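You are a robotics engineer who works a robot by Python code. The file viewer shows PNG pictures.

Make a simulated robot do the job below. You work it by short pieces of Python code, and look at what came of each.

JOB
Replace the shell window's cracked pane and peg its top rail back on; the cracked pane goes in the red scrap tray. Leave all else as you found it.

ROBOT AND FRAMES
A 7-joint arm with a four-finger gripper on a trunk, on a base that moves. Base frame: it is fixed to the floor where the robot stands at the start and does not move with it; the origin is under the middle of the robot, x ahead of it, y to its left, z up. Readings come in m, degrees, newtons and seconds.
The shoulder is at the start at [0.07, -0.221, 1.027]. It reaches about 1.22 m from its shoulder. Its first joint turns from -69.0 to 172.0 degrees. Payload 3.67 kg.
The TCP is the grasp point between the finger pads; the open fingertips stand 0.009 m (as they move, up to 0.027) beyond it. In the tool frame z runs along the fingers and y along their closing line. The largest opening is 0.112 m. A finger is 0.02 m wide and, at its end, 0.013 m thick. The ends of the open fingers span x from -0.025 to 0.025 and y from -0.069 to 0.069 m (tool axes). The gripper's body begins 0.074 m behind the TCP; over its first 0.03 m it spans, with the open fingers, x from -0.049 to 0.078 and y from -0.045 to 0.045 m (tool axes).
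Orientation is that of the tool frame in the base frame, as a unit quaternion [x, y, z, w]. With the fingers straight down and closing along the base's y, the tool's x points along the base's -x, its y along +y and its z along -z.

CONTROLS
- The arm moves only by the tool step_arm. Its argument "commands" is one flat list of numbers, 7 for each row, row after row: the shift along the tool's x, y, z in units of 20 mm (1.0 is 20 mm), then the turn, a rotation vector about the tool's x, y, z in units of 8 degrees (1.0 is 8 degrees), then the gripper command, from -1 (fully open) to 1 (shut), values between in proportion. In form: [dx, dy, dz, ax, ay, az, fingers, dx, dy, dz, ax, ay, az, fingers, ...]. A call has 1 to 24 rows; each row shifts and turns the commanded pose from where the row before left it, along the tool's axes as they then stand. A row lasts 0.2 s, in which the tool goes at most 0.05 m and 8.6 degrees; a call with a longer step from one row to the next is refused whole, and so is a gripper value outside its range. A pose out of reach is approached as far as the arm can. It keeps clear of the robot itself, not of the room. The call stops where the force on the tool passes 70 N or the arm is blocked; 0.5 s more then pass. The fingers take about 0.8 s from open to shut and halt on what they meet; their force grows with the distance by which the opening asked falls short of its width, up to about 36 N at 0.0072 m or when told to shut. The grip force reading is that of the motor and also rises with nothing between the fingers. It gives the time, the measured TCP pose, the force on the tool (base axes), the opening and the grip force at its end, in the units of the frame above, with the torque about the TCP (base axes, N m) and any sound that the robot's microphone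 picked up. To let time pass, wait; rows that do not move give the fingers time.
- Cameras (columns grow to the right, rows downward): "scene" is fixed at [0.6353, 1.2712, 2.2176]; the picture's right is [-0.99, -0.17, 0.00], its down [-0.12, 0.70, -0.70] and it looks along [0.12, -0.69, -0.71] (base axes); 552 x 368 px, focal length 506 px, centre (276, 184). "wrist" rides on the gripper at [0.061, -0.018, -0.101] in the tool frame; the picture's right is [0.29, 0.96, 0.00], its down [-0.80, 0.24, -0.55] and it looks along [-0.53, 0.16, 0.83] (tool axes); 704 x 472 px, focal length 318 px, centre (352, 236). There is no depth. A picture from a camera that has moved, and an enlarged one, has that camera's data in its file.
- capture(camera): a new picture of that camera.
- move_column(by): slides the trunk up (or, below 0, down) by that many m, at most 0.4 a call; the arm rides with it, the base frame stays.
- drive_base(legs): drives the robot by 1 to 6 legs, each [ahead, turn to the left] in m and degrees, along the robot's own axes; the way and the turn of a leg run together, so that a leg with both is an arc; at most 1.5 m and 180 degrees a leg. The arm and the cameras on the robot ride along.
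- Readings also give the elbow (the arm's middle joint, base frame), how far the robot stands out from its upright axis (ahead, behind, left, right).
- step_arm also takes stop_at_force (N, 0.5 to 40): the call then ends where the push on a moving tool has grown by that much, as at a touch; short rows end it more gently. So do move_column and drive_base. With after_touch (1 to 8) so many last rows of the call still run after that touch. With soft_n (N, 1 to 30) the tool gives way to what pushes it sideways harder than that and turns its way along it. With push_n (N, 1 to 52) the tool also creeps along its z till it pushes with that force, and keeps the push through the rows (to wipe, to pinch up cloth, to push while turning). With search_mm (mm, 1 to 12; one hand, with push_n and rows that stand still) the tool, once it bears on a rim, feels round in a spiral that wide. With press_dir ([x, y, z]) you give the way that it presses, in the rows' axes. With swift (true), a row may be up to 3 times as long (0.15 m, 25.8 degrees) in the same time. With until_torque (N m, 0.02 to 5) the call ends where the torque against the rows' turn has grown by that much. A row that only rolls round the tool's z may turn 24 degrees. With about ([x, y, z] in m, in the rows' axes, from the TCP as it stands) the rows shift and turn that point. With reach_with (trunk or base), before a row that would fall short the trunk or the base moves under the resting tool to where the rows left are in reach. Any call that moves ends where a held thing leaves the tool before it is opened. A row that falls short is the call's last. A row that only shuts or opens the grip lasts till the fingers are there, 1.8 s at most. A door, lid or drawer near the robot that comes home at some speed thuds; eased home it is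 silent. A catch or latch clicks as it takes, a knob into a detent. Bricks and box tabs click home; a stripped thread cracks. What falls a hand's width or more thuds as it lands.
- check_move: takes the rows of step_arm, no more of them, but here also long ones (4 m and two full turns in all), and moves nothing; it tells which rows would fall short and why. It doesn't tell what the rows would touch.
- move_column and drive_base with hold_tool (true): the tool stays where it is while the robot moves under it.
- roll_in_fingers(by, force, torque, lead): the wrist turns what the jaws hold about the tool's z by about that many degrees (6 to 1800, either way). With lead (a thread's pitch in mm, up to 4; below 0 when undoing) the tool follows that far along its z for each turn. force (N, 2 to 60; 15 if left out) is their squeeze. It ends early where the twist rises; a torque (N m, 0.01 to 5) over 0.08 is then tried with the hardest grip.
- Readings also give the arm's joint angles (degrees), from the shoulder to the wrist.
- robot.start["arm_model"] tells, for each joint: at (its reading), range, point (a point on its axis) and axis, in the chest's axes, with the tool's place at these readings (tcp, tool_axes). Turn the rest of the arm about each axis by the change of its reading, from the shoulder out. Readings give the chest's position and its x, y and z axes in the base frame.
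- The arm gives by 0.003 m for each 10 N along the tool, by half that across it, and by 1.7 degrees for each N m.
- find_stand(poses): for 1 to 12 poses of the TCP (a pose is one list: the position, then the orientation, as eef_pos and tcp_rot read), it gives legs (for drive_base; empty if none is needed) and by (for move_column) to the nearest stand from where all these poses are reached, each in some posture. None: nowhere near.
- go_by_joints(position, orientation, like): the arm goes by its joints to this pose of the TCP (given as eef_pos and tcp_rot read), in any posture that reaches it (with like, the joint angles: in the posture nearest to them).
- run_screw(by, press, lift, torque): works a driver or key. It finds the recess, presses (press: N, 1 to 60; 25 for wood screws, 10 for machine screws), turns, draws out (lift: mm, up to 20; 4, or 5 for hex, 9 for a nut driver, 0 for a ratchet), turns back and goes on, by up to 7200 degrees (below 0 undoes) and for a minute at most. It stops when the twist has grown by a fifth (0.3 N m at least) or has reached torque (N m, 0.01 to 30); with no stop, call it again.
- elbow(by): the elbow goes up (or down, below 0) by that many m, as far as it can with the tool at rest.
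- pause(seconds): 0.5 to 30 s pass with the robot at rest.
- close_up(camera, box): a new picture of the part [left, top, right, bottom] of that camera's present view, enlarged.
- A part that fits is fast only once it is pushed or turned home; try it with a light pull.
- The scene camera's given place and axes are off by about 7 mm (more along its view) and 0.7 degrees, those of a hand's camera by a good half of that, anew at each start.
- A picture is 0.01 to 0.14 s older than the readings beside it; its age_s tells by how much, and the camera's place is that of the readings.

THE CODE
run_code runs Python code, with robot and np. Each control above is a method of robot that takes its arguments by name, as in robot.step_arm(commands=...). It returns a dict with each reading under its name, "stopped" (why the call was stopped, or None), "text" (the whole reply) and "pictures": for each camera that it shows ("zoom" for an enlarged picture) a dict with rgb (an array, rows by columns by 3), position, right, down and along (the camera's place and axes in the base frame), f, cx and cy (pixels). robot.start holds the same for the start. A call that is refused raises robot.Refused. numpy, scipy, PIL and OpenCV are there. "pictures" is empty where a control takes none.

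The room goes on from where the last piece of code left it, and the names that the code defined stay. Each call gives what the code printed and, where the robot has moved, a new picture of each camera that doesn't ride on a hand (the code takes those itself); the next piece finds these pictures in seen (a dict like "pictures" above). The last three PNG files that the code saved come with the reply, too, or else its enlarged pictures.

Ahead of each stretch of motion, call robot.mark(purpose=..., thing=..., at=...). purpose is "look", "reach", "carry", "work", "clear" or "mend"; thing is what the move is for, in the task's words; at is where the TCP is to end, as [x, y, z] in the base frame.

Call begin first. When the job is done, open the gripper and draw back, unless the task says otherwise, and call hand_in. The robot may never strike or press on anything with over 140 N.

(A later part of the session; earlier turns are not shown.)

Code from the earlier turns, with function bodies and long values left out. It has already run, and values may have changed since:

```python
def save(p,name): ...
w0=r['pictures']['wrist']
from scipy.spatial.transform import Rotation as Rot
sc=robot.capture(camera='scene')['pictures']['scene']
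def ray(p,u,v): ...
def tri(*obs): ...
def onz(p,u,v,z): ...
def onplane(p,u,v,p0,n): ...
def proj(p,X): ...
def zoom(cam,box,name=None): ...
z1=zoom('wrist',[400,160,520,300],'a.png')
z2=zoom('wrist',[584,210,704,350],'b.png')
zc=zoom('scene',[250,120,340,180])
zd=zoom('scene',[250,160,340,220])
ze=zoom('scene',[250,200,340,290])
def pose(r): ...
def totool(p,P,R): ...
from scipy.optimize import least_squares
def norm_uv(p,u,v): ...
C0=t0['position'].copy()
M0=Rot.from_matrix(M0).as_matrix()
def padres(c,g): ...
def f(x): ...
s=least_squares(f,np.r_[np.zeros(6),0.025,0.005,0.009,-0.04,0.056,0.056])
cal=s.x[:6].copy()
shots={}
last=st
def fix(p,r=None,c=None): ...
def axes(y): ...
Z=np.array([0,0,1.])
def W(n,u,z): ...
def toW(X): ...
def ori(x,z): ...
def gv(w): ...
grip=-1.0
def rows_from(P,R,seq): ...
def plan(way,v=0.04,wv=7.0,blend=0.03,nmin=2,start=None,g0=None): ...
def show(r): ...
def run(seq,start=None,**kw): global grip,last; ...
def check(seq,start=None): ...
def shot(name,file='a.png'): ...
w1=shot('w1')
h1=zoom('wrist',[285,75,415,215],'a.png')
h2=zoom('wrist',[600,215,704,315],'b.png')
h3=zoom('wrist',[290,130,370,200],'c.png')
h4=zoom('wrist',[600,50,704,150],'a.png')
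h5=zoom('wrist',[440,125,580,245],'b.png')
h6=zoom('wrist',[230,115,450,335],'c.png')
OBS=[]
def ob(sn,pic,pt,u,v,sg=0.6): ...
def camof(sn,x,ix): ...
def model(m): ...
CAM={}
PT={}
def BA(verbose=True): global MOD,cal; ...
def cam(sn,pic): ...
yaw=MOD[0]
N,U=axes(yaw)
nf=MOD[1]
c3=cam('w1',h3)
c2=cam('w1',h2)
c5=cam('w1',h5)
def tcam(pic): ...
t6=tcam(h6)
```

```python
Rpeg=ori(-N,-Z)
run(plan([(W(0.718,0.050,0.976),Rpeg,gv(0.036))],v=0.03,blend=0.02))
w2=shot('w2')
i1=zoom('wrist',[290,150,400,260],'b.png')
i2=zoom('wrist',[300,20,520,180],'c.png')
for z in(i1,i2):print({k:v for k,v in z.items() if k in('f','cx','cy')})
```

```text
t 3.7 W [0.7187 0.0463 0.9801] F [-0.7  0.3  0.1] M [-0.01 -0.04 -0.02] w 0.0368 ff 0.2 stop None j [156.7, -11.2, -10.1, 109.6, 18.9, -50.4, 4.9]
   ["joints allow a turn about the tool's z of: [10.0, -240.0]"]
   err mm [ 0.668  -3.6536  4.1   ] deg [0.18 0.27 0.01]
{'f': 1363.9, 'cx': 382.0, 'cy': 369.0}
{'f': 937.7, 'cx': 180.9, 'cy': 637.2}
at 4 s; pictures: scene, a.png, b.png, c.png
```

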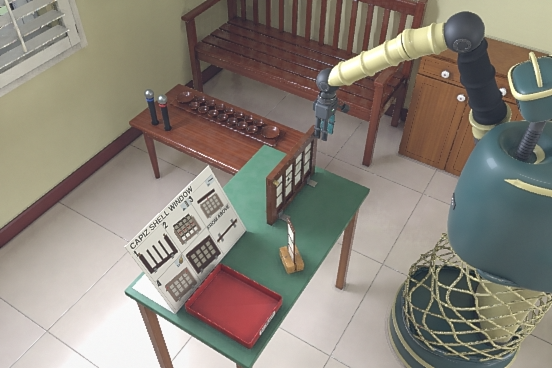

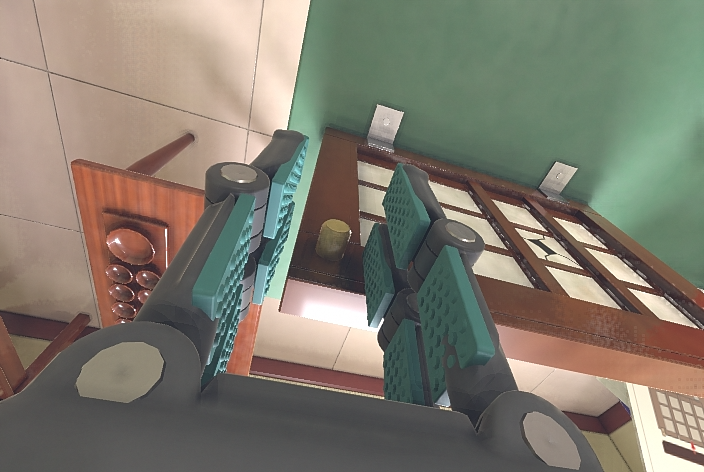

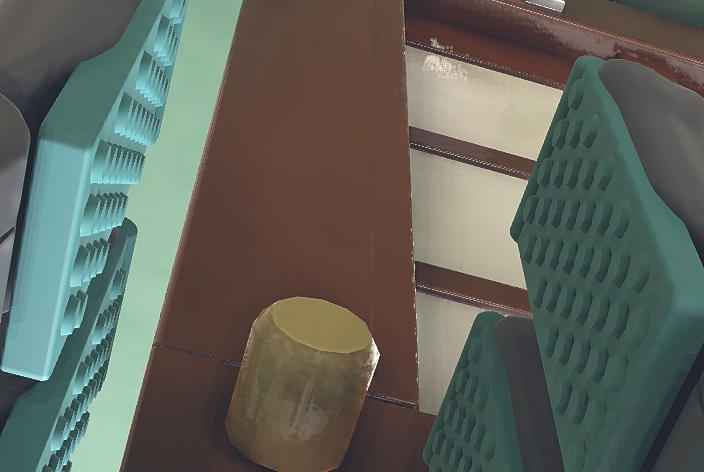

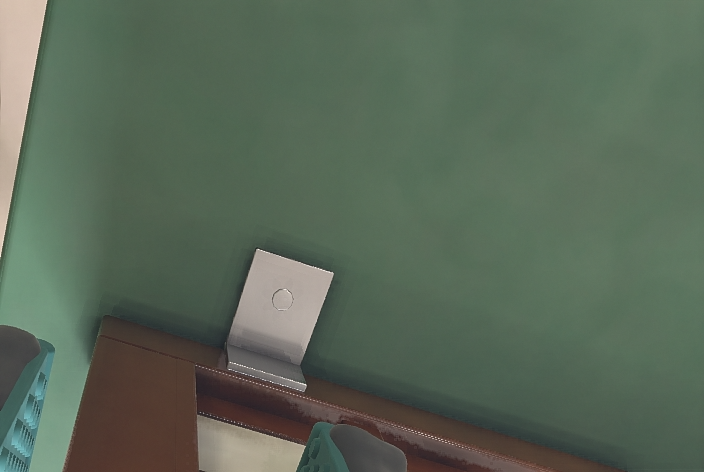

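```python
def tcp_of(p):
    Mn=Rot.from_matrix(np.array([p['right'],p['down'],p['along']]).T).as_matrix();Rt=Mn@M0.T
    return np.array(p['position'])-Rt@C0,Rot.from_matrix(Rt)
print(toW(tcp_of(w2)[0]),toW(tcp_of(i2)[0]),toW(pose(last)[0]))
print(last['text'])
r=robot.capture(camera='wrist');print(r['text'],[k for k in r])
i3=zoom('wrist',[270,205,385,330],'a.png')
i4=zoom('wrist',[480,150,704,330],'b.png')
i5=zoom('wrist',[305,210,365,270],'c.png')
for z in(i3,i4,i5):print({k:v for k,v in z.items() if k in('f','cx','cy')})
```

```text
[0.7202 0.047  0.9802] [0.7202 0.047  0.9802] [0.7187 0.0463 0.9801]
t: 3.7
eef_pos: [0.6817, -0.2322, 0.9801]
tcp_rot: [0.195, 0.981, 0.002, -0.002]
wrist_force: [-0.5, 0.5, 0.1]
moment: [-0.02, -0.03, -0.02]
gripper_width: 0.0368
finger_force: 0.2
joint angles: [156.7, -11.2, -10.1, 109.6, 18.9, -50.4, 4.9]
elbow: [0.3051, -0.1257, 1.4805]
joints allow a turn about the tool's z of: [10.0, -240.0]
trunk travel left (down, up): [-0.475, 0.365]
robot x, y, heading: [-0.0026, -0.002, -0.1]
stands out: [0.747, 0.28, 0.3, 0.3]
chest position: [0.0001, -0.0005, 1.026]
chest axes: [[1.0, 0.0, -0.0002], [0.0, 1.0, 0.0002], [0.0002, -0.0002, 1.0]]
taken ['stopped', 'text', 'taken', 'pictures']
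{'f': 1200.3, 'cx': 444.5, 'cy': 117.1}
{'f': 833.5, 'cx': -219.0, 'cy': 225.5}
{'f': 2500.6, 'cx': 485.7, 'cy': 204.5}
at 4 s; pictures: a.png, b.png, c.png
```

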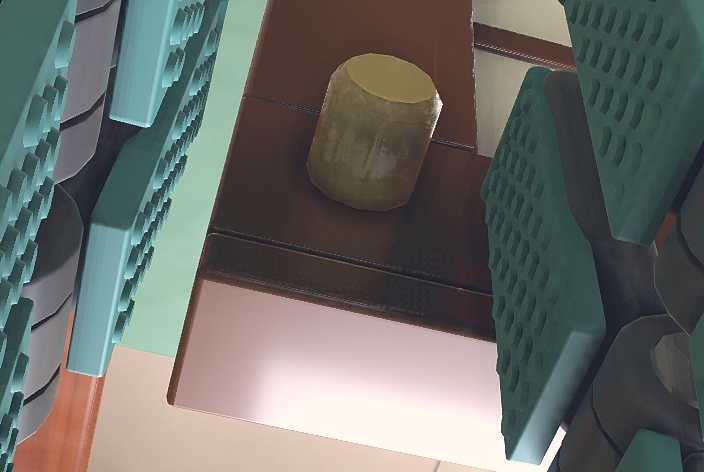

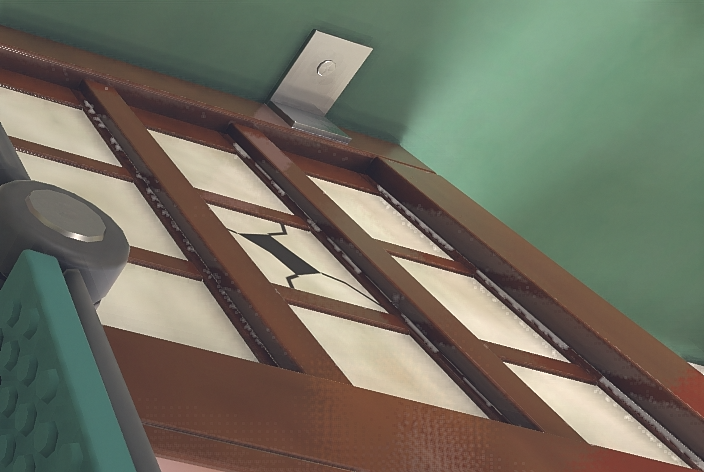

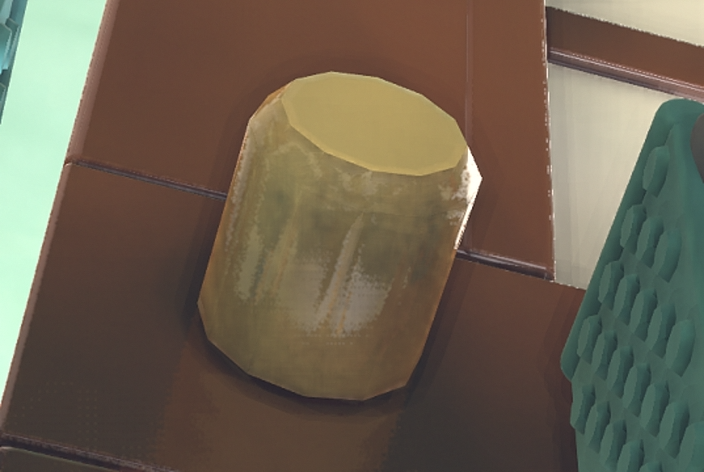

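```python
Cold=C0.copy();C0=np.array([0.061,-0.018,-0.101]);cal[:3]+=Cold-C0
for k in('w0','w1','w2'): P,R=tcp_of(shots[k]);print(k,P,toW(P),np.degrees((R*Rpeg.inv()).as_rotvec()))
ob('w2',i3,'rTFR',201,277);ob('w2',i3,'rTBR',168,404)
ob('w2',i2,'bFR',104,315);ob('w2',i2,'scrR',283,299,.4);ob('w2',i2,'brR1',257,248,.4);ob('w2',i2,'brR2',334,272,.4)
ob('w2',i4,'scrL',325,68,.4)
ob('w2',i4,'brL1',316,30,.4);ob('w2',i4,'brL2',373,48,.4);ob('w1',h5,'brL1',390,29,.4);ob('w1',h5,'brL2',461,53,.4)
ob('w2',i5,'pegR',374,124,.3);ob('w1',h3,'pegR',372,112,.3);ob('sc',zc,'pegR',425,92,.5)
ob('w2',i5,'jR1',66,162,.4);ob('w1',h3,'jR1',190,167,.4)
ob('w2',i5,'jR2',553,279,.4);ob('w1',h3,'jR2',484,251,.4)
ob('w2',i3,'jR3',208,230,.4);ob('w1',h3,'jR3',150,272,.4)
ob('w2',i4,'mL',544,431,.6);ob('w1',h5,'mL',544,407,.6)
ob('w2',i4,'mR',304,372,.6);ob('w1',h5,'mR',268,327,.6)
ob('w2',w2,'ct',72,160,1.5)
BA()
```

```text
w0 [ 0.5962 -0.4283  1.1504] [ 0.7147 -0.1675  1.1504] [ 0.1131 -0.0225 22.4997]
w1 [ 0.6907 -0.2249  1.0746] [0.7242 0.0565 1.0746] [-0.2759 -0.0442  0.4589]
w2 [ 0.6824 -0.2317  0.9801] [0.7191 0.047  0.9801] [0.3999 0.1175 0.1539]
cal [5.1603 5.769  1.8413] [-0.1492 -0.4674  0.072 ] sd [0.8744 0.3658 1.6121] [0.1454 0.129  0.104 ]
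scene [-0.0042 -0.0008 -0.    ] [-0.4161  0.4843  0.1286]
model -22.50505646545905 [0.7507 0.0221 0.0329 0.376  0.973  0.7236] sd 0.15645519993518478 [0.0012 0.0004 0.0021 0.0028 0.0018 0.0032]
w0 [0.1 0.  0.1] [ 0.   -0.02 -0.01]
w1 [0.1 0.2 0.1] [ 0.03  0.02 -0.01]
w2 [-0.3 -0.3 -0.2] [-0.02 -0.01  0.01]
brL1 [0.7134 0.3024 0.7183]
brL2 [0.7127 0.3288 0.7229]
brR1 [0.7123 0.0793 0.724 ]
brR2 [0.7122 0.1085 0.7244]
c1 [ 0.5158 -0.0087  0.7213]
c2 [ 1.0232 -0.0087  0.7161]
ct [ 1.0434 -0.4555  0.4444]
jR1 [0.7498 0.0324 0.9356]
jR2 [0.7497 0.0673 0.9354]
jR3 [0.7509 0.0323 0.9644]
mL [0.7499 0.2602 0.935 ]
mR [0.75   0.191  0.9347]
pegR [0.7335 0.0503 0.9476]
s1 [0.6182 0.4306 0.7577]
s2 [0.6341 0.4481 0.7592]
s3 [0.6554 0.4721 0.7608]
s4 [0.6183 0.4278 0.7209]
scrL [0.7269 0.3142 0.7231]
scrR [0.7266 0.0943 0.7229]
sscr [0.5906 0.4629 0.7616]
at 4 s; pictures: none, as the robot has not moved
```

```python
def here():
    p=robot.capture(camera='wrist')['pictures']['wrist'];P,R=tcp_of(p);return P,R
def go(way,kw={},**pk):
    global cur
    seq=plan(way,start=cur,**pk);r=run(seq,start=cur,**kw);cur=here()
    print('   cam-based',toW(cur[0]),'err',(toW(cur[0]-seq[-1][0])*1000).round(1),np.degrees(toW((cur[1]*seq[-1][1].inv()).as_rotvec())).round(2))
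    return r
cur=here()
go([(W(0.7228,0.0505,0.9696),Rpeg,gv(0.026))],v=0.006,blend=0.002)
w3=shot('w3')
j1=zoom('wrist',[280,205,400,325],'b.png')
print({k:v for k,v in j1.items() if k in('f','cx','cy')})
print(proj(fix(j1),PT['pegR']),proj(fix(j1),PT['rTFR']),proj(fix(j1),PT['jR1']))
```

```text
t 5.3 W [0.7227 0.0513 0.9677] F [ 0.1  0.1 -0.2] M [-0.01  0.01 -0.02] w 0.0262 ff 0.1 stop None j [155.4, -11.6, -10.1, 109.3, 19.2, -49.4, 5.6]
   ["joints allow a turn about the tool's z of: [10.0, -240.0]"]
   err mm [-0.1063  0.7611 -1.9   ] deg [-0.11 -0.02 -0.46]
   cam-based [0.7222 0.0502 0.9678] err [-0.6 -0.3 -1.8] [-0.1   0.06 -0.45]
{'f': 1250.3, 'cx': 399.2, 'cy': 121.9}
[319.6459 107.2618] [ 98.1905 337.1531] [157.782  125.8141]
at 5 s; pictures: scene, a.png, b.png
```

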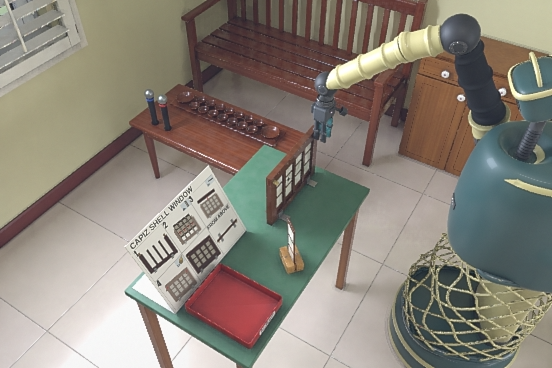

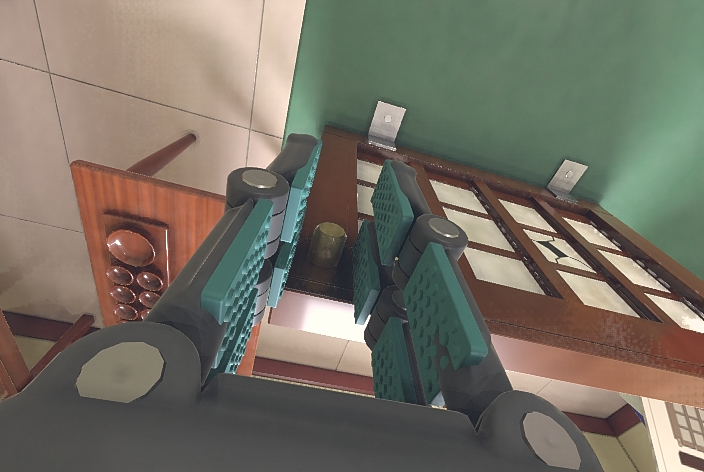

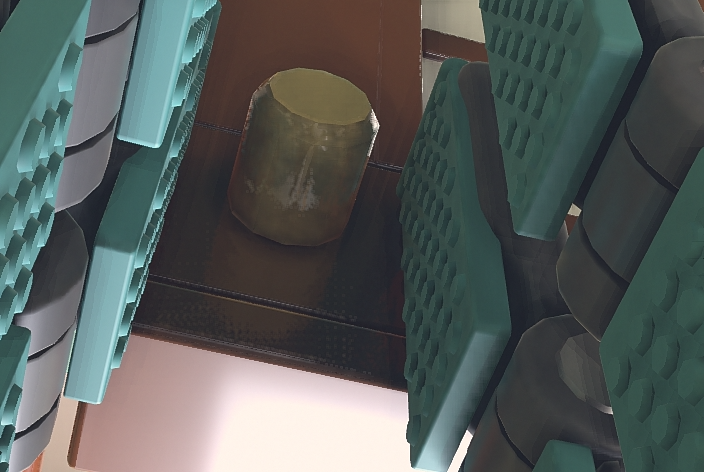

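```python
import cv2
def gray(p): return cv2.cvtColor(p['rgb'],cv2.COLOR_RGB2GRAY)
j2=zoom('wrist',[300,20,520,180],'a.png')
j3=zoom('wrist',[480,150,704,330],'b.png')
j4=zoom('wrist',[20,40,260,230],'c.png')
for z in(j2,j3,j4):print({k:v for k,v in z.items() if k in('f','cx','cy')})
pts=np.float32([[48,71],[72,160],[190,137],[251,127],[387,122],[566,175]]).reshape(-1,1,2)
q,ok,_=cv2.calcOpticalFlowPyrLK(gray(w2),gray(w3),pts,None,winSize=(21,21),maxLevel=2);print(np.c_[pts[:,0],q[:,0]])
print(last['text'])
```

```text
{'f': 937.7, 'cx': 180.9, 'cy': 637.2}
{'f': 833.5, 'cx': -219.0, 'cy': 225.5}
{'f': 789.7, 'cx': 874.4, 'cy': 486.9}
[[ 48.      71.     -46.9452  45.237 ]
 [ 72.     160.      71.0105 160.9357]
 [190.     137.     191.8669 137.0378]
 [251.     127.     261.2941 137.5541]
 [387.     122.     389.1788 118.0648]
 [566.     175.     576.1931 172.8823]]
t: 5.3
eef_pos: [0.6873, -0.2292, 0.9677]
tcp_rot: [0.199, 0.98, -0.001, 0.0]
wrist_force: [0.1, 0.1, -0.2]
moment: [-0.01, 0.01, -0.02]
gripper_width: 0.0262
finger_force: 0.1
joint angles: [155.4, -11.6, -10.1, 109.3, 19.2, -49.4, 5.6]
elbow: [0.3148, -0.1241, 1.4765]
joints allow a turn about the tool's z of: [10.0, -240.0]
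trunk travel left (down, up): [-0.475, 0.365]
robot x, y, heading: [-0.0026, -0.002, -0.1]
stands out: [0.753, 0.28, 0.3, 0.301]
chest position: [0.0001, -0.0005, 1.026]
chest axes: [[1.0, 0.0, -0.0002], [0.0, 1.0, 0.0002], [0.0002, -0.0002, 1.0]]
at 5 s; pictures: a.png, b.png, c.png
```

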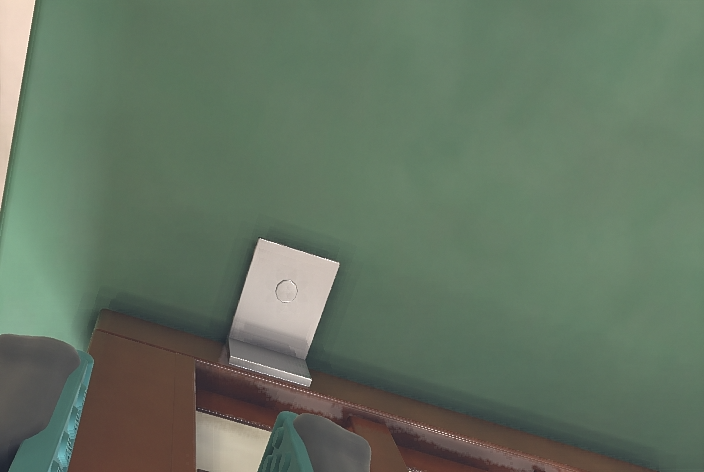

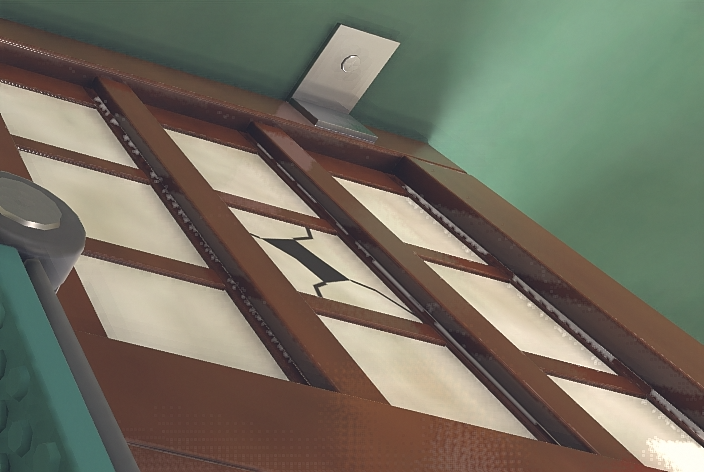

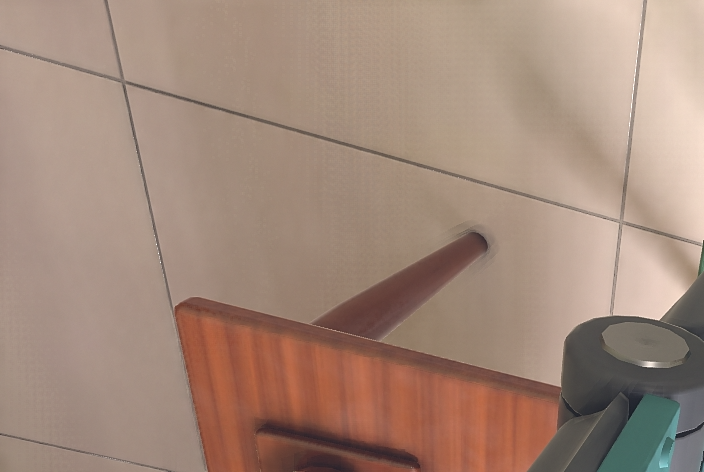

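```python
import inspect
SP,SR=0.0014,0.003
def BA(verbose=True):
    global cal,MOD
    sns=sorted({o[0] for o in OBS if o[0]!='sc'});m0=np.array([yaw,0.751,0.022,0.033,0.376,0.973,0.724])
    free=sorted({o[1] for o in OBS}-set(model(m0)))
    ix={};k=12+7+6
    for sn in sns: ix[sn]=k;k+=6
    for pt in free: ix[pt]=k;k+=3
    x0=np.zeros(k);x0[:6]=cal;x0[12:19]=m0;x0[19:25]=s.x[6:]
    for pt in free:
        oo=[(dict(shots[o[0]],f=1,cx=0,cy=0),*o[2]) for o in OBS if o[1]==pt]
        x0[ix[pt]:ix[pt]+3]=PT[pt] if pt in PT else tri(*oo)[0]
    def res(x):
        md=model(x[12:19]);cams={sn:camof(sn,x,ix) for sn in sns+['sc']};out=[]
        for sn,pt,uv,sg in OBS:
            X=md[pt] if pt in md else x[ix[pt]:ix[pt]+3]
            C,M=cams[sn];d=M.T@(X-C);out+=list((d[:2]/d[2]-uv)*(506 if sn=='sc' else 318)/sg)
        out+=list(np.array(padres(x[:6],x[19:25]))/1.3)
        g=x[19:25]
        out+=[*(x[:3]/0.004),*(x[3:6]/0.007),*(x[6:9]/0.008),*(x[9:12]/0.012),(g[0]-.025)/.0005,(g[1]-.005)/.0005,(g[2]-.009)/.001,(g[4]-.0565)/.001,(g[5]-g[4])/.001]
        for sn in sns: e=x[ix[sn]:ix[sn]+6];out+=[*(e[:3]/SP),*(e[3:]/SR)]
        for pt in free:
            if pt.startswith('fl'): out.append(x[ix[pt]+2]/0.002)
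        return np.array(out)
    r=least_squares(res,x0,x_scale=0.001,loss='soft_l1',f_scale=2);x=r.x;cal=x[:6].copy();MOD=x[12:19].copy()
    sd=np.sqrt(np.diag(np.linalg.inv(r.jac.T@r.jac)))
    for sn in sns+['sc']: CAM[sn]=camof(sn,x,ix)
    PT.update(model(MOD));PT.update({pt:x[ix[pt]:ix[pt]+3] for pt in free})
    print('cal',x[:3]*1000,np.degrees(x[3:6]),'sd',sd[:3]*1000,np.degrees(sd[3:6]));print('scene',x[6:9],np.degrees(x[9:12]))
    print('model',np.degrees(MOD[0]),MOD[1:],'sd',np.degrees(sd[12]),sd[13:19])
    for sn in sns:
        P,R=batool(sn);print(sn,'corr',(toW(x[ix[sn]:ix[sn]+3])*1000).round(1),np.degrees(toW(x[ix[sn]+3:ix[sn]+6])).round(2),'tcp',toW(P),np.degrees(toW((R*Rpeg.inv()).as_rotvec())).round(2))
    for i,o in enumerate(OBS):
        e=r.fun[2*i:2*i+2]
        if np.abs(e).max()>2: print('  big',o[0],o[1],e.round(1))
    if verbose:
        for pt in free: print(pt,toW(PT[pt]))
def batool(sn):
    C,M=CAM[sn];Rt=M@(M0@Rot.from_rotvec(cal[3:]).as_matrix()).T
    return C-Rt@(C0+cal[:3]),Rot.from_matrix(Rt)
ob('w3',j1,'pegR',321,97,.3);ob('w3',j1,'rTBR',68,466,.6)
ob('w3',j2,'bFR',101,309);ob('w3',j2,'scrR',286,291,.4);ob('w3',j2,'brR1',259,238,.4);ob('w3',j2,'brR2',339,263,.4)
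ob('w3',j3,'scrL',350,63,.4);ob('w3',j3,'brL1',340,24,.4);ob('w3',j3,'brL2',400,42,.4);ob('w3',j3,'mL',592,453);ob('w3',j3,'mR',338,392)
ob('w3',j4,'flA',123,81,.5);ob('w3',j4,'flB',621,222,.5);ob('w3',j4,'ct',176,303,1.5)
ob('w2',w2,'flA',48,71,1);ob('w2',w2,'flB',251,127,1);ob('w1',w1,'flA',72,63,1);ob('w1',h1,'flB',35,146,.5);ob('w0',w0,'flA',78,137,1);ob('w0',w0,'flB',291,115,1)
BA()
P,R=batool('w3');print('peg end in tool',R.inv().apply(PT['pegR']-P))
```

```text
cal [5.2822 5.7122 1.7038] [-0.1669 -0.4557  0.0627] sd [0.883  0.3924 1.6265] [0.1639 0.1461 0.1064]
scene [-0.0028 -0.0003 -0.0011] [-0.3931  0.5301  0.1294]
model -22.530230726068044 [0.7505 0.0221 0.0331 0.3768 0.9727 0.7238] sd 0.17647045734085853 [0.0014 0.0004 0.0024 0.0031 0.002  0.0034]
w0 corr [ 0.7 -0.   0.2] [ 0.02  0.16 -0.15] tcp [ 0.7152 -0.1677  1.1505] [ 0.16  0.17 22.35]
w1 corr [-0.2  0.4  0.1] [ 0.    0.04 -0.04] tcp [0.7239 0.0569 1.0746] [-0.23 -0.11  0.42]
w2 corr [-0.7 -0.4 -0.6] [-0.03 -0.11  0.04] tcp [0.7186 0.0466 0.9797] [0.29 0.15 0.2 ]
w3 corr [0.3 0.1 0.3] [-0.04 -0.1   0.09] tcp [0.7227 0.0503 0.9682] [-0.14 -0.04 -0.36]
  big w2 flB [-2.1  2.1]
  big w0 flA [  46.1 -148.9]
brL1 [0.7133 0.3029 0.7175]
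brL2 [0.7124 0.3295 0.7218]
brR1 [0.7121 0.0792 0.7242]
brR2 [0.7121 0.1084 0.7245]
c1 [ 0.5151 -0.0083  0.7219]
c2 [ 1.0228 -0.0094  0.7152]
ct [ 1.043  -0.4552  0.4458]
flA [ 1.0341 -0.8189 -0.0003]
flB [ 1.0313 -0.2136  0.0003]
jR1 [0.7497 0.0324 0.935 ]
jR2 [0.7497 0.0674 0.9347]
jR3 [0.7508 0.0323 0.9638]
mL [0.7502 0.2614 0.9338]
mR [0.7496 0.1911 0.9348]
pegR [0.7335 0.0503 0.9467]
s1 [0.6184 0.429  0.7596]
s2 [0.6341 0.4467 0.7608]
s3 [0.6554 0.4722 0.7609]
s4 [0.6184 0.4262 0.7229]
scrL [0.7265 0.3142 0.7229]
scrR [0.7264 0.0942 0.723 ]
sscr [0.5909 0.4634 0.762 ]
peg end in tool [-0.0109  0.0002  0.0216]
at 5 s; pictures: none, as the robot has not moved
```

```python
OBS[:]=[o for o in OBS if not(o[0]=='w0' and o[1]=='flA')]
def fingers(w,n=3):
    global last,grip,cur
    grip=gv(w);last=robot.step_arm(commands=[0,0,0,0,0,0,grip]*n);show(last);cur=here();print('   cam-based',toW(cur[0]))
fingers(0.006,3)
w4=shot('w4');k1=zoom('wrist',[280,205,400,325],'b.png')
```

```text
t 6.3 W [0.723  0.0511 0.9674] F [-0.   0.6 -0.2] M [-0.01 -0.    0.  ] w 0.0147 ff 25.2 stop None j [155.4, -11.6, -10.1, 109.3, 19.1, -49.4, 5.6]
   ['mean force: [0.18, -0.02, 0.1]', "joints allow a turn about the tool's z of: [10.0, -240.0]"]
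   cam-based [0.7225 0.05   0.9675]
at 6 s; pictures: scene, a.png, b.png
```

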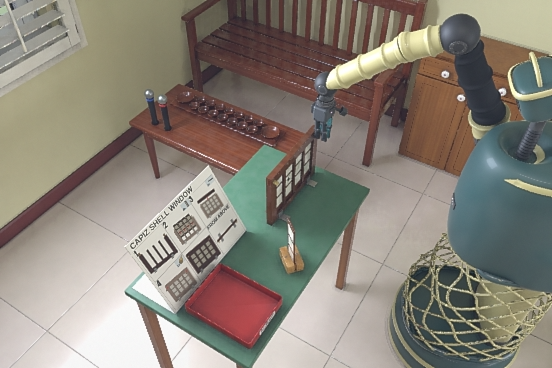

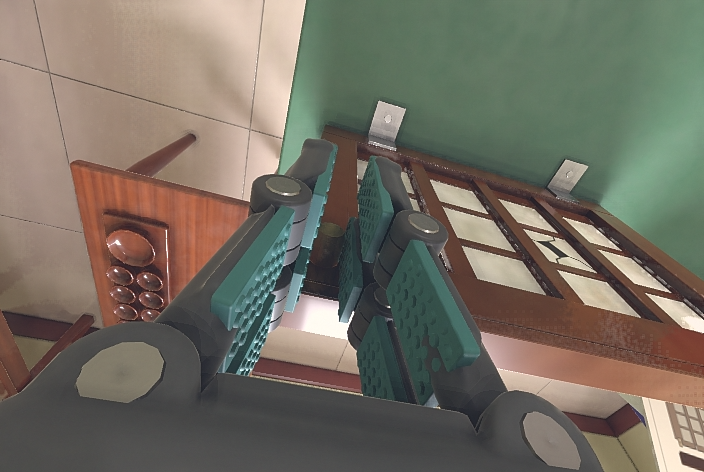

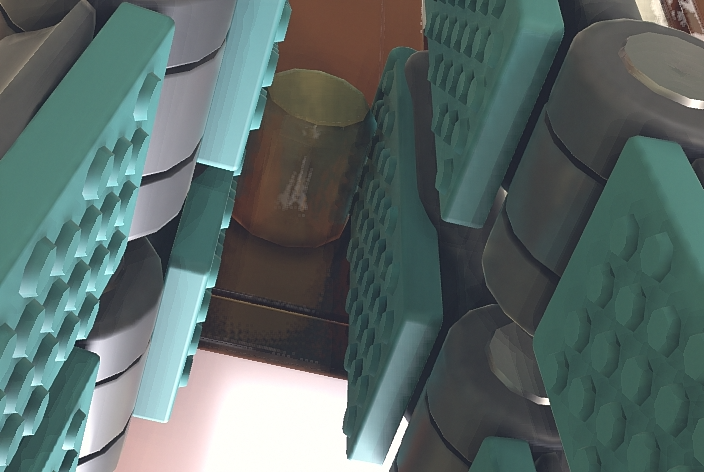

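```python
pegR_in=cur
robot.mark(purpose='work',thing='right peg: pull it out',at=list(cur[0]-N*0.04))
go([(cur[0]-N*0.04,cur[1],grip)],kw=dict(stop_at_force=30),v=0.005,blend=0.004)
w5=shot('w5');k2=zoom('wrist',[280,205,400,325],'b.png')
k3=zoom('scene',[280,110,340,150],'c.png')
```

```text
t 8.6 W [0.6822 0.0511 0.9665] F [0.9 0.3 0.2] M [-0.03  0.01 -0.01] w 0.0147 ff 26.1 stop None j [158.9, -12.7, -8.3, 114.6, 19.9, -47.5, 5.8]
   ["joints allow a turn about the tool's z of: [0.0, -250.0]"]
   err mm [-0.3246  1.1674 -0.9936] deg [-0.02 -0.1  -0.  ]
   cam-based [0.681  0.0498 0.9666] err [-1.5 -0.2 -0.9] [-0.11 -0.02  0.08]
at 9 s; pictures: scene, a.png, b.png, c.png
```

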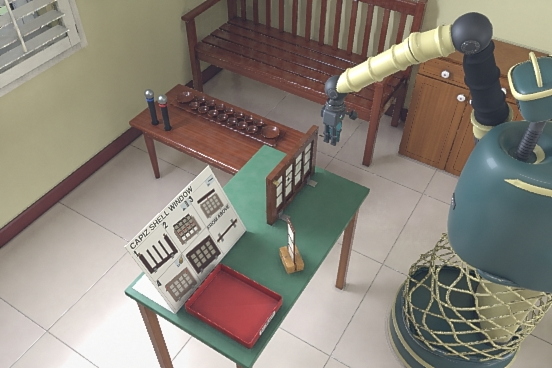

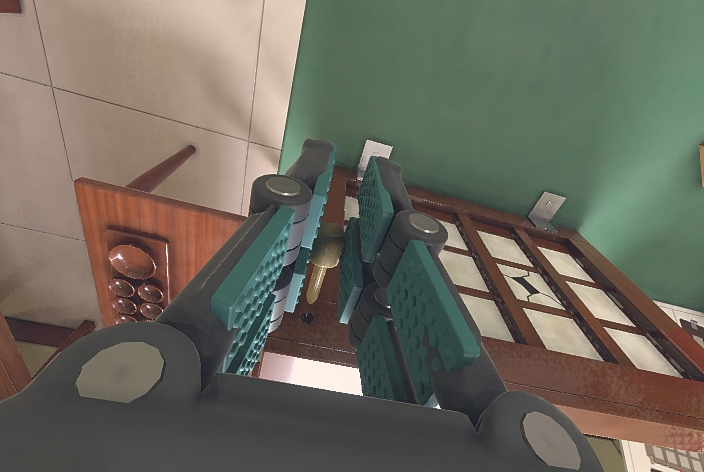

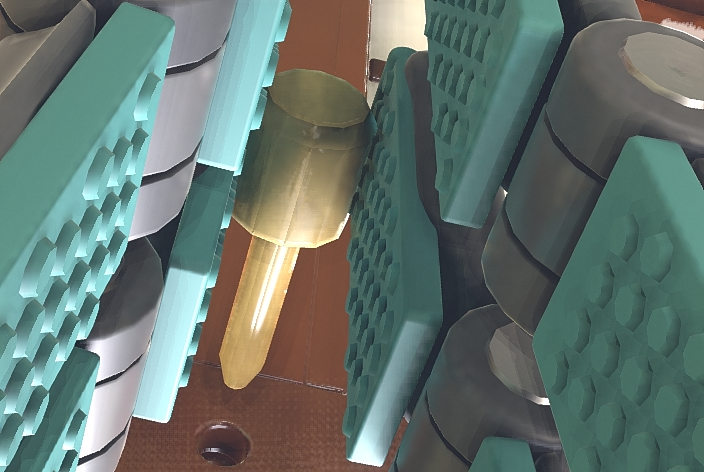

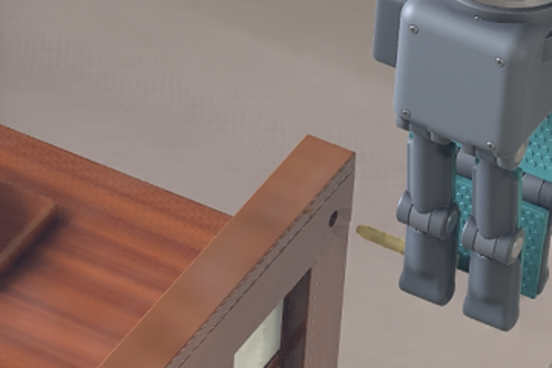

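```python
print('hole',toW(onplane(fix(k2),222,444,N*MOD[1],N)))
print('tip in tool',onplane(tcam(k2),235,386,[0,0,0.0216],[0,0,1]),'end',onplane(tcam(k2),320,98,[0,0,0.0216],[0,0,1]))
Rp=cur[1]
layR=W(0.645,0.14,0.753)
robot.mark(purpose='carry',thing='right peg: lay it on the table',at=list(layR))
go([(W(0.648,0.13,0.83),Rpeg,grip),(W(0.645,0.14,0.765),Rpeg,grip)],v=0.035,blend=0.025)
w6=shot('w6')
```

```text
hole [0.7505 0.0504 0.9463]
tip in tool [-0.0593  0.0006  0.0216] end [-0.011   0.0001  0.0216]
t 10.7 W [0.6477 0.143  0.7665] F [-0.7 -0.4 -0.1] M [ 0.    0.   -0.01] w 0.0147 ff 25.5 stop None j [142.1, -13.7, 3.2, 116.0, 19.6, -25.9, 15.7]
   ["joints allow a turn about the tool's z of: [0.0, -260.0]"]
   err mm [2.663 3.034 1.5  ] deg [-0.16 -0.38  0.13]
   cam-based [0.6474 0.1422 0.765 ] err [2.4 2.2 0. ] [-0.03 -0.32  0.18]
at 11 s; pictures: scene, a.png
```

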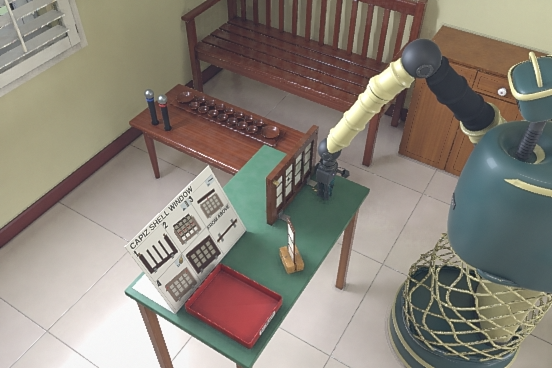

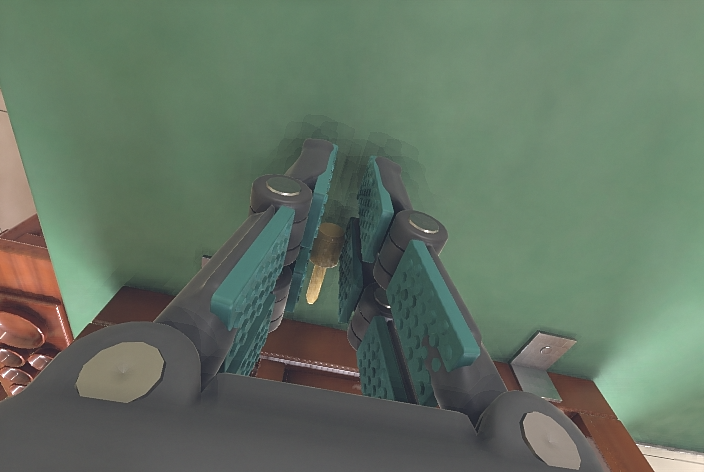

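```python
l1=zoom('wrist',[495,315,625,420],'a.png');print({k:v for k,v in l1.items() if k in('f','cx','cy')})
go([(cur[0]-Z*0.018,cur[1],grip)],kw=dict(stop_at_force=2.5),v=0.002,blend=0.001)
w7=shot('w7',None);k4=zoom('wrist',[280,205,400,325],'b.png')
```

```text
{'f': 1428.9, 'cx': -583.0, 'cy': -355.1}
t 13.4 W [0.6463 0.1425 0.7474] F [ 0.1 -0.5  0.5] M [-0.   -0.02  0.  ] w 0.0147 ff 25.9 stop None j [140.3, -13.5, 3.3, 116.0, 19.7, -24.1, 15.5]
   ["joints allow a turn about the tool's z of: [10.0, -260.0]"]
   err mm [-1.1509  0.2532  0.3675] deg [-0.13 -0.06 -0.05]
   cam-based [0.6468 0.141  0.7475] err [-0.7 -1.2  0.5] [ 0.   -0.08 -0.12]
at 13 s; pictures: scene, a.png, b.png
```

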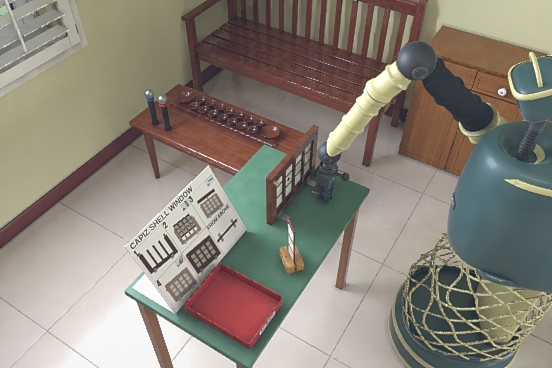

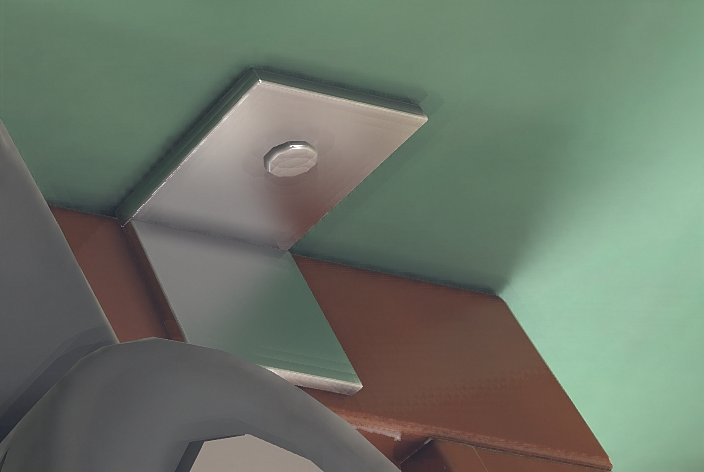

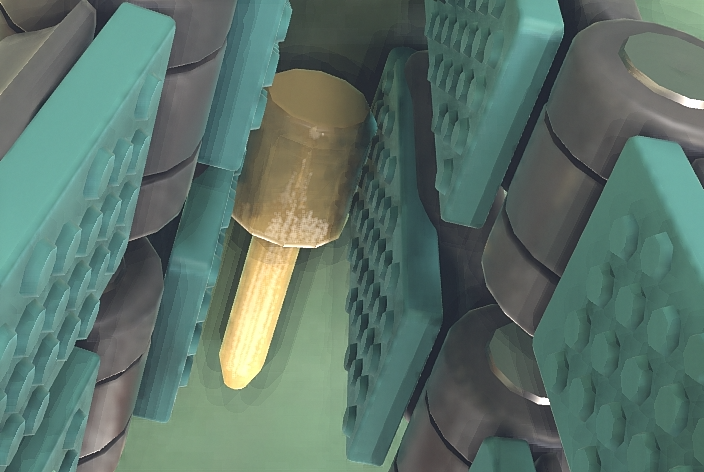

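```python
_m=model
def model(m):
    d=_m(m);th,nf,t,u0,u1,ztop,ztab=m;n_,u_=axes(th);d['bFL']=n_*nf+u_*u1+Z*ztab;return d
ob('w6',l1,'scrL',292,162,.4);ob('w6',l1,'brL1',260,81,.4);ob('w6',l1,'brL2',428,117,.4);ob('w6',l1,'bFL',500,294,.6)
ob('w6',w6,'bFR',124,286,1.0)
ob('w5',k2,'holeR',222,444,.3);ob('sc',k3,'holeR',334,219,.3)
ob('w5',k2,'jR2',345,390,3);ob('w5',w5,'flA',52,87,1);ob('w5',w5,'flB',248,140,1);ob('w5',w5,'scrL',549,205,1);ob('w5',w5,'ct',75,179,1.5)
OBS[:]=[o for o in OBS if not(o[0]=='w5' and o[1]=='jR2')]
BA()
```

```text
cal [4.9199 5.709  1.7918] [-0.0345 -0.4066  0.0858] sd [0.8548 0.3672 1.6207] [0.1208 0.1274 0.1027]
scene [-0.0034 -0.0016  0.001 ] [-0.4885  0.5205  0.032 ]
model -22.477571690251576 [0.7505 0.0221 0.0324 0.3757 0.9722 0.7194] sd 0.15779156286434845 [0.0012 0.0003 0.0021 0.0027 0.0018 0.0022]
w0 corr [ 0.1 -0.1  0.8] [-0.05  0.02 -0.04] tcp [ 0.7149 -0.1677  1.1512] [ 0.07  0.05 22.46]
w1 corr [ 0.2  0.4 -0.2] [-0.02  0.11 -0.02] tcp [0.7242 0.0569 1.0742] [-0.25 -0.04  0.44]
w2 corr [-0.8 -0.4 -0.6] [-0.04 -0.04  0.03] tcp [0.7184 0.0466 0.9796] [0.29 0.22 0.18]
w3 corr [0.2 0.1 0.3] [-0.04 -0.02  0.06] tcp [0.7224 0.0503 0.9681] [-0.14  0.04 -0.39]
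w5 corr [ 0.6 -0.  -0.4] [ 0.08 -0.07 -0.03] tcp [0.6817 0.0499 0.9663] [-0.12 -0.02 -0.4 ]
w6 corr [-0.3  0.  -0.1] [ 0.07  0.01 -0.03] tcp [0.6471 0.1423 0.7649] [ 0.04 -0.31  0.15]
  big w2 flB [-2.2  2.1]
brL1 [0.7116 0.2997 0.7217]
brL2 [0.7114 0.3294 0.7216]
brR1 [0.7113 0.0793 0.7228]
brR2 [0.7112 0.1086 0.7232]
c1 [ 0.5143 -0.0091  0.721 ]
c2 [ 1.023  -0.0091  0.714 ]
ct [ 1.0439 -0.4581  0.4402]
flA [ 1.0279 -0.8164  0.    ]
flB [ 1.0272 -0.2136  0.0002]
holeR [0.7486 0.0503 0.948 ]
jR1 [0.7495 0.0324 0.9345]
jR2 [0.7494 0.0674 0.9343]
jR3 [0.7507 0.0323 0.9633]
mL [0.7497 0.2608 0.9338]
mR [0.7491 0.1907 0.9347]
pegR [0.7334 0.0504 0.9462]
s1 [0.6169 0.4322 0.7558]
s2 [0.6328 0.4498 0.7572]
s3 [0.6542 0.4723 0.7601]
s4 [0.6169 0.4294 0.7187]
scrL [0.7254 0.3141 0.7231]
scrR [0.7256 0.0944 0.7216]
sscr [0.5895 0.4629 0.761 ]
at 13 s; pictures: none, as the robot has not moved
```

```python
go([(cur[0]-Z*0.005,cur[1],grip)],kw=dict(stop_at_force=2.0),v=0.001,blend=0.0005)
w7=shot('w7',None);k4=zoom('wrist',[280,205,400,325],'b.png')
```

```text
t 14.5 W [0.6463 0.1421 0.7478] F [-0.6  0.2  1.5] M [-0.01 -0.    0.02] w 0.0147 ff 25.7 stop stopped in row 3: the force on the tool changed by as much as was asked; the commanded pose now lies on the row's line, as far along as the tool got j [140.2, -13.4, 3.3, 116.0, 19.7, -24.0, 15.5]
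   ["joints allow a turn about the tool's z of: [10.0, -260.0]", "stopped in row 3: the force on the tool changed by as much as was asked; the commanded pose now lies on the row's line, as far along as the tool got"]
   err mm [-0.461   1.1685  5.2839] deg [-0.13  0.01  0.07]
   cam-based [0.6471 0.141  0.7468] err [0.3 0.  4.3] [-0.04  0.1   0.1 ]
at 14 s; pictures: scene, b.png
```

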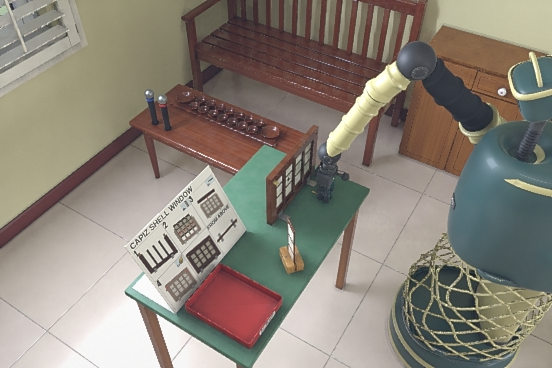

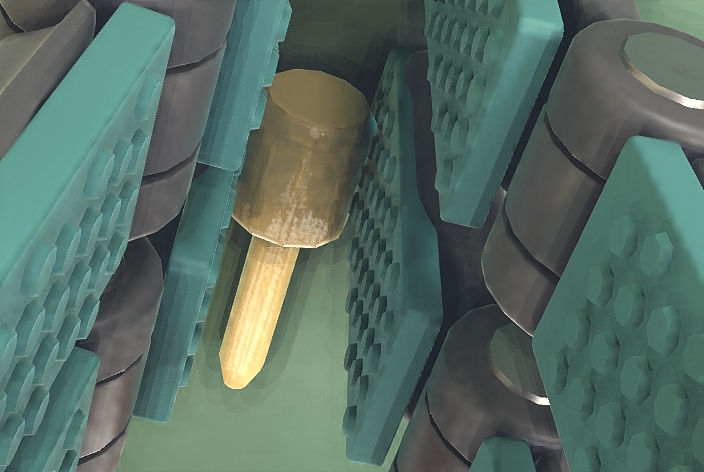

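```python
pegR_lay=cur
robot.mark(purpose='clear',thing='right peg',at=list(cur[0]))
last=robot.step_arm(commands=[0,0,0,0,0,0,gv(0.012), 0,0,0,0,0,0,gv(0.018), 0,0,0,0,0,0,gv(0.026), 0,0,0,0,0,0,gv(0.034)]);grip=gv(0.034);show(last);cur=here()
k4=zoom('wrist',[280,205,400,325],'b.png')
```

```text
t 15.7 W [0.6467 0.141  0.7468] F [0.4 0.6 1. ] M [ 0.02  0.02 -0.01] w 0.0336 ff 0.1 stop None j [140.2, -13.3, 3.2, 116.0, 19.6, -24.2, 15.4]
   ['mean force: [-0.35, -0.02, 1.32]', "joints allow a turn about the tool's z of: [10.0, -260.0]"]
at 16 s; pictures: scene, b.png
```

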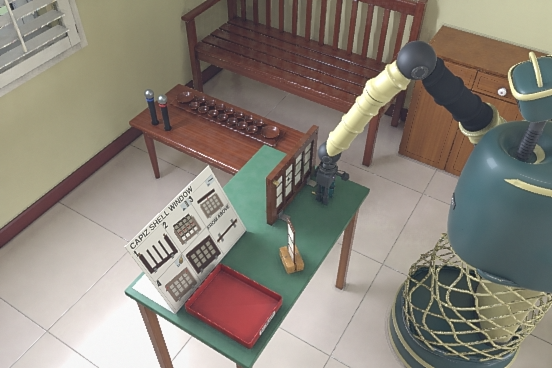

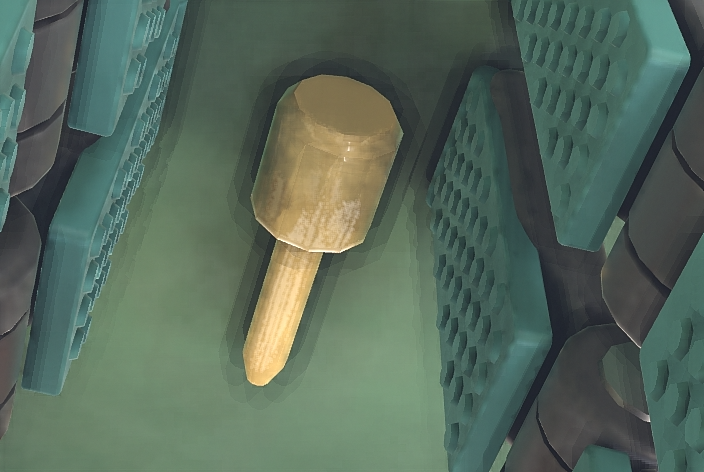

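```python
robot.mark(purpose='reach',thing='left peg of the top rail',at=list(W(0.7228,0.358,0.9675)))
go([(cur[0]+Z*0.04,Rpeg,grip),(W(0.672,0.35,0.962),Rpeg,gv(0.034)),(W(0.70,0.358,0.968),Rpeg,gv(0.034))],v=0.035,blend=0.02)
w8=shot('w8');m1=zoom('wrist',[270,230,390,350],'b.png')
m2=zoom('wrist',[40,20,340,260],'c.png')
for z in(m1,m2):print({k:v for k,v in z.items() if k in('f','cx','cy')})
```

```text
t 18.4 W [0.7003 0.3602 0.9677] F [-0.5 -0.   0.6] M [-0.02 -0.04 -0.02] w 0.0336 ff 0.2 stop None j [144.4, -12.7, 18.1, 85.1, -0.8, -57.4, 44.8]
   ["joints allow a turn about the tool's z of: [0.0, -260.0]"]
   err mm [ 0.2648  2.1934 -0.3   ] deg [-0.09 -0.13  0.13]
   cam-based [0.701  0.3583 0.9669] err [ 1.   0.3 -1.1] [ 0.05 -0.11  0.24]
{'f': 1250.3, 'cx': 438.5, 'cy': 23.6}
{'f': 625.1, 'cx': 670.6, 'cy': 424.8}
at 18 s; pictures: scene, a.png, b.png, c.png
```

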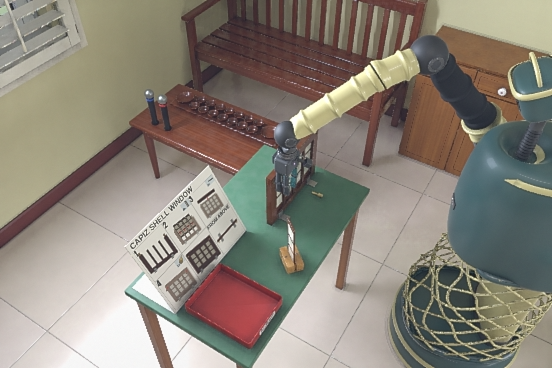

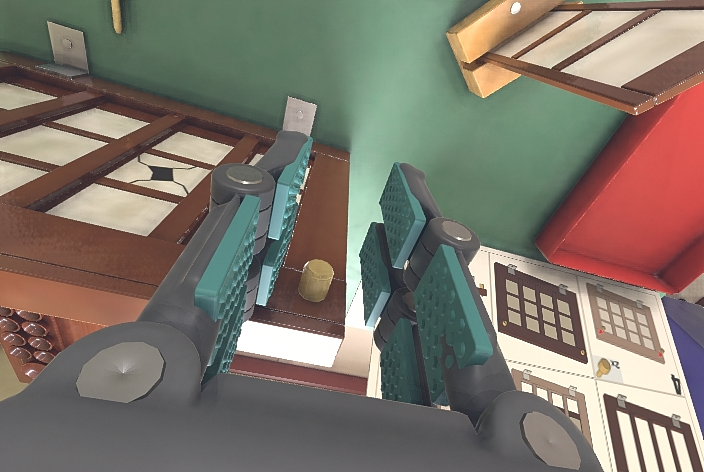

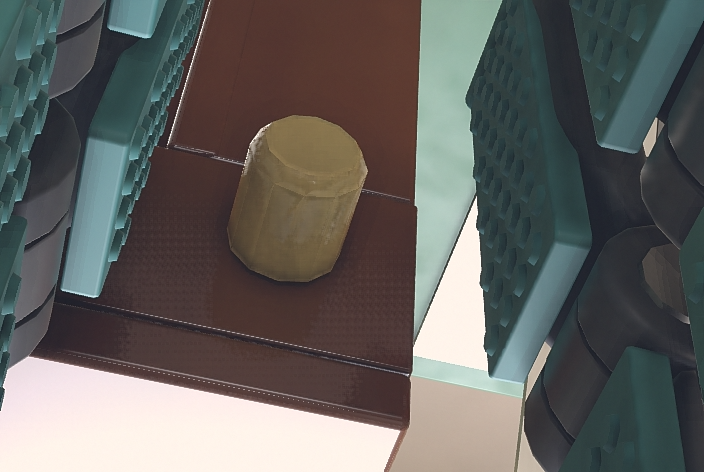

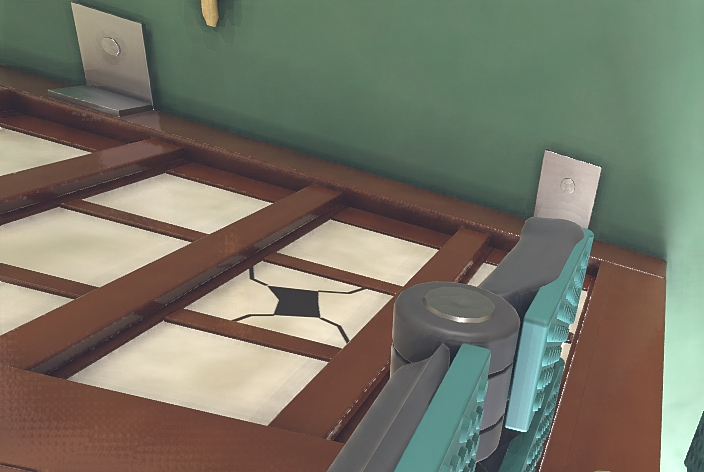

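```python
m3=zoom('wrist',[430,0,704,150],'a.png')
m4=zoom('wrist',[590,0,704,125],'b.png')
m5=zoom('wrist',[435,0,585,110],'c.png')
for z in(m3,m4,m5):print({k:v for k,v in z.items() if k in('f','cx','cy')})
ob('w8',m1,'pegL',315,142,.3);ob('w1',h2,'pegL',566,160,.6);ob('sc',zd,'pegL',168,143,.6)
ob('w8',m1,'rTFL',407,428,.6)
ob('w8',m2,'scrR',111,46,.4);ob('w8',m2,'brR1',72,3,.5);ob('w8',m2,'brR2',142,21,.5);ob('w8',m2,'scrL',568,185,.4);ob('w8',m2,'brL1',545,151,.4);ob('w8',m2,'brL2',602,167,.4)
ob('w8',m2,'bFL',666,261,.6);ob('w8',m2,'mL',267,425,.6)
BA(False)
print('pegL',toW(PT['pegL']));P,R=batool('w8');print(R.inv().apply(PT['pegL']-P))
print(toW(onplane(cam('w8',m1),315,142,N*0.7335,N)),toW(onplane(cam('w8',m1),315,142,Z*0.9463,Z)))
```

```text
{'f': 816.7, 'cx': -200.4, 'cy': 606.4}
{'f': 1200.3, 'cx': -625.2, 'cy': 891.1}
{'f': 1363.9, 'cx': -326.0, 'cy': 1012.7}
cal [4.8483 5.8255 1.7151] [ 0.0134 -0.4414  0.1305] sd [0.851  0.3246 1.6173] [0.1161 0.1083 0.0978]
scene [-0.005  -0.0012  0.0011] [-0.4846  0.4773  0.0657]
model -22.52175977613464 [0.7504 0.022  0.033  0.376  0.9722 0.7192] sd 0.14335816254417727 [0.0012 0.0003 0.0019 0.0022 0.0018 0.0021]
w0 corr [ 0.2 -0.1  0.8] [-0.04  0.02 -0.04] tcp [ 0.7149 -0.1678  1.1512] [ 0.07  0.05 22.46]
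w1 corr [ 0.3  0.6 -0.1] [-0.03  0.09 -0.03] tcp [0.7243 0.057  1.0744] [-0.27 -0.05  0.43]
w2 corr [-0.5 -0.3 -0.8] [-0.04 -0.01  0.  ] tcp [0.7186 0.0467 0.9794] [0.28 0.25 0.16]
w3 corr [0.6 0.2 0. ] [-0.04  0.02  0.05] tcp [0.7228 0.0503 0.9678] [-0.14  0.08 -0.41]
w5 corr [ 0.5  0.1 -0.6] [ 0.08 -0.07 -0.04] tcp [0.6816 0.0499 0.9661] [-0.12 -0.02 -0.41]
w6 corr [-0.1  0.1 -0.3] [ 0.07  0.02 -0.03] tcp [0.6473 0.1424 0.7647] [ 0.04 -0.3   0.15]
w8 corr [-0.9 -0.4  0.8] [ 0.06 -0.05 -0.03] tcp [0.7003 0.358  0.9678] [ 0.11 -0.15  0.21]
  big w1 mL [2.2 4. ]
  big w2 flB [-2.3  2.2]
pegL [0.7332 0.3582 0.9462]
[-0.0328  0.0001  0.0217]
[0.7335 0.3583 0.9458] [0.7331 0.3582 0.9463]
at 18 s; pictures: a.png, b.png, c.png
```

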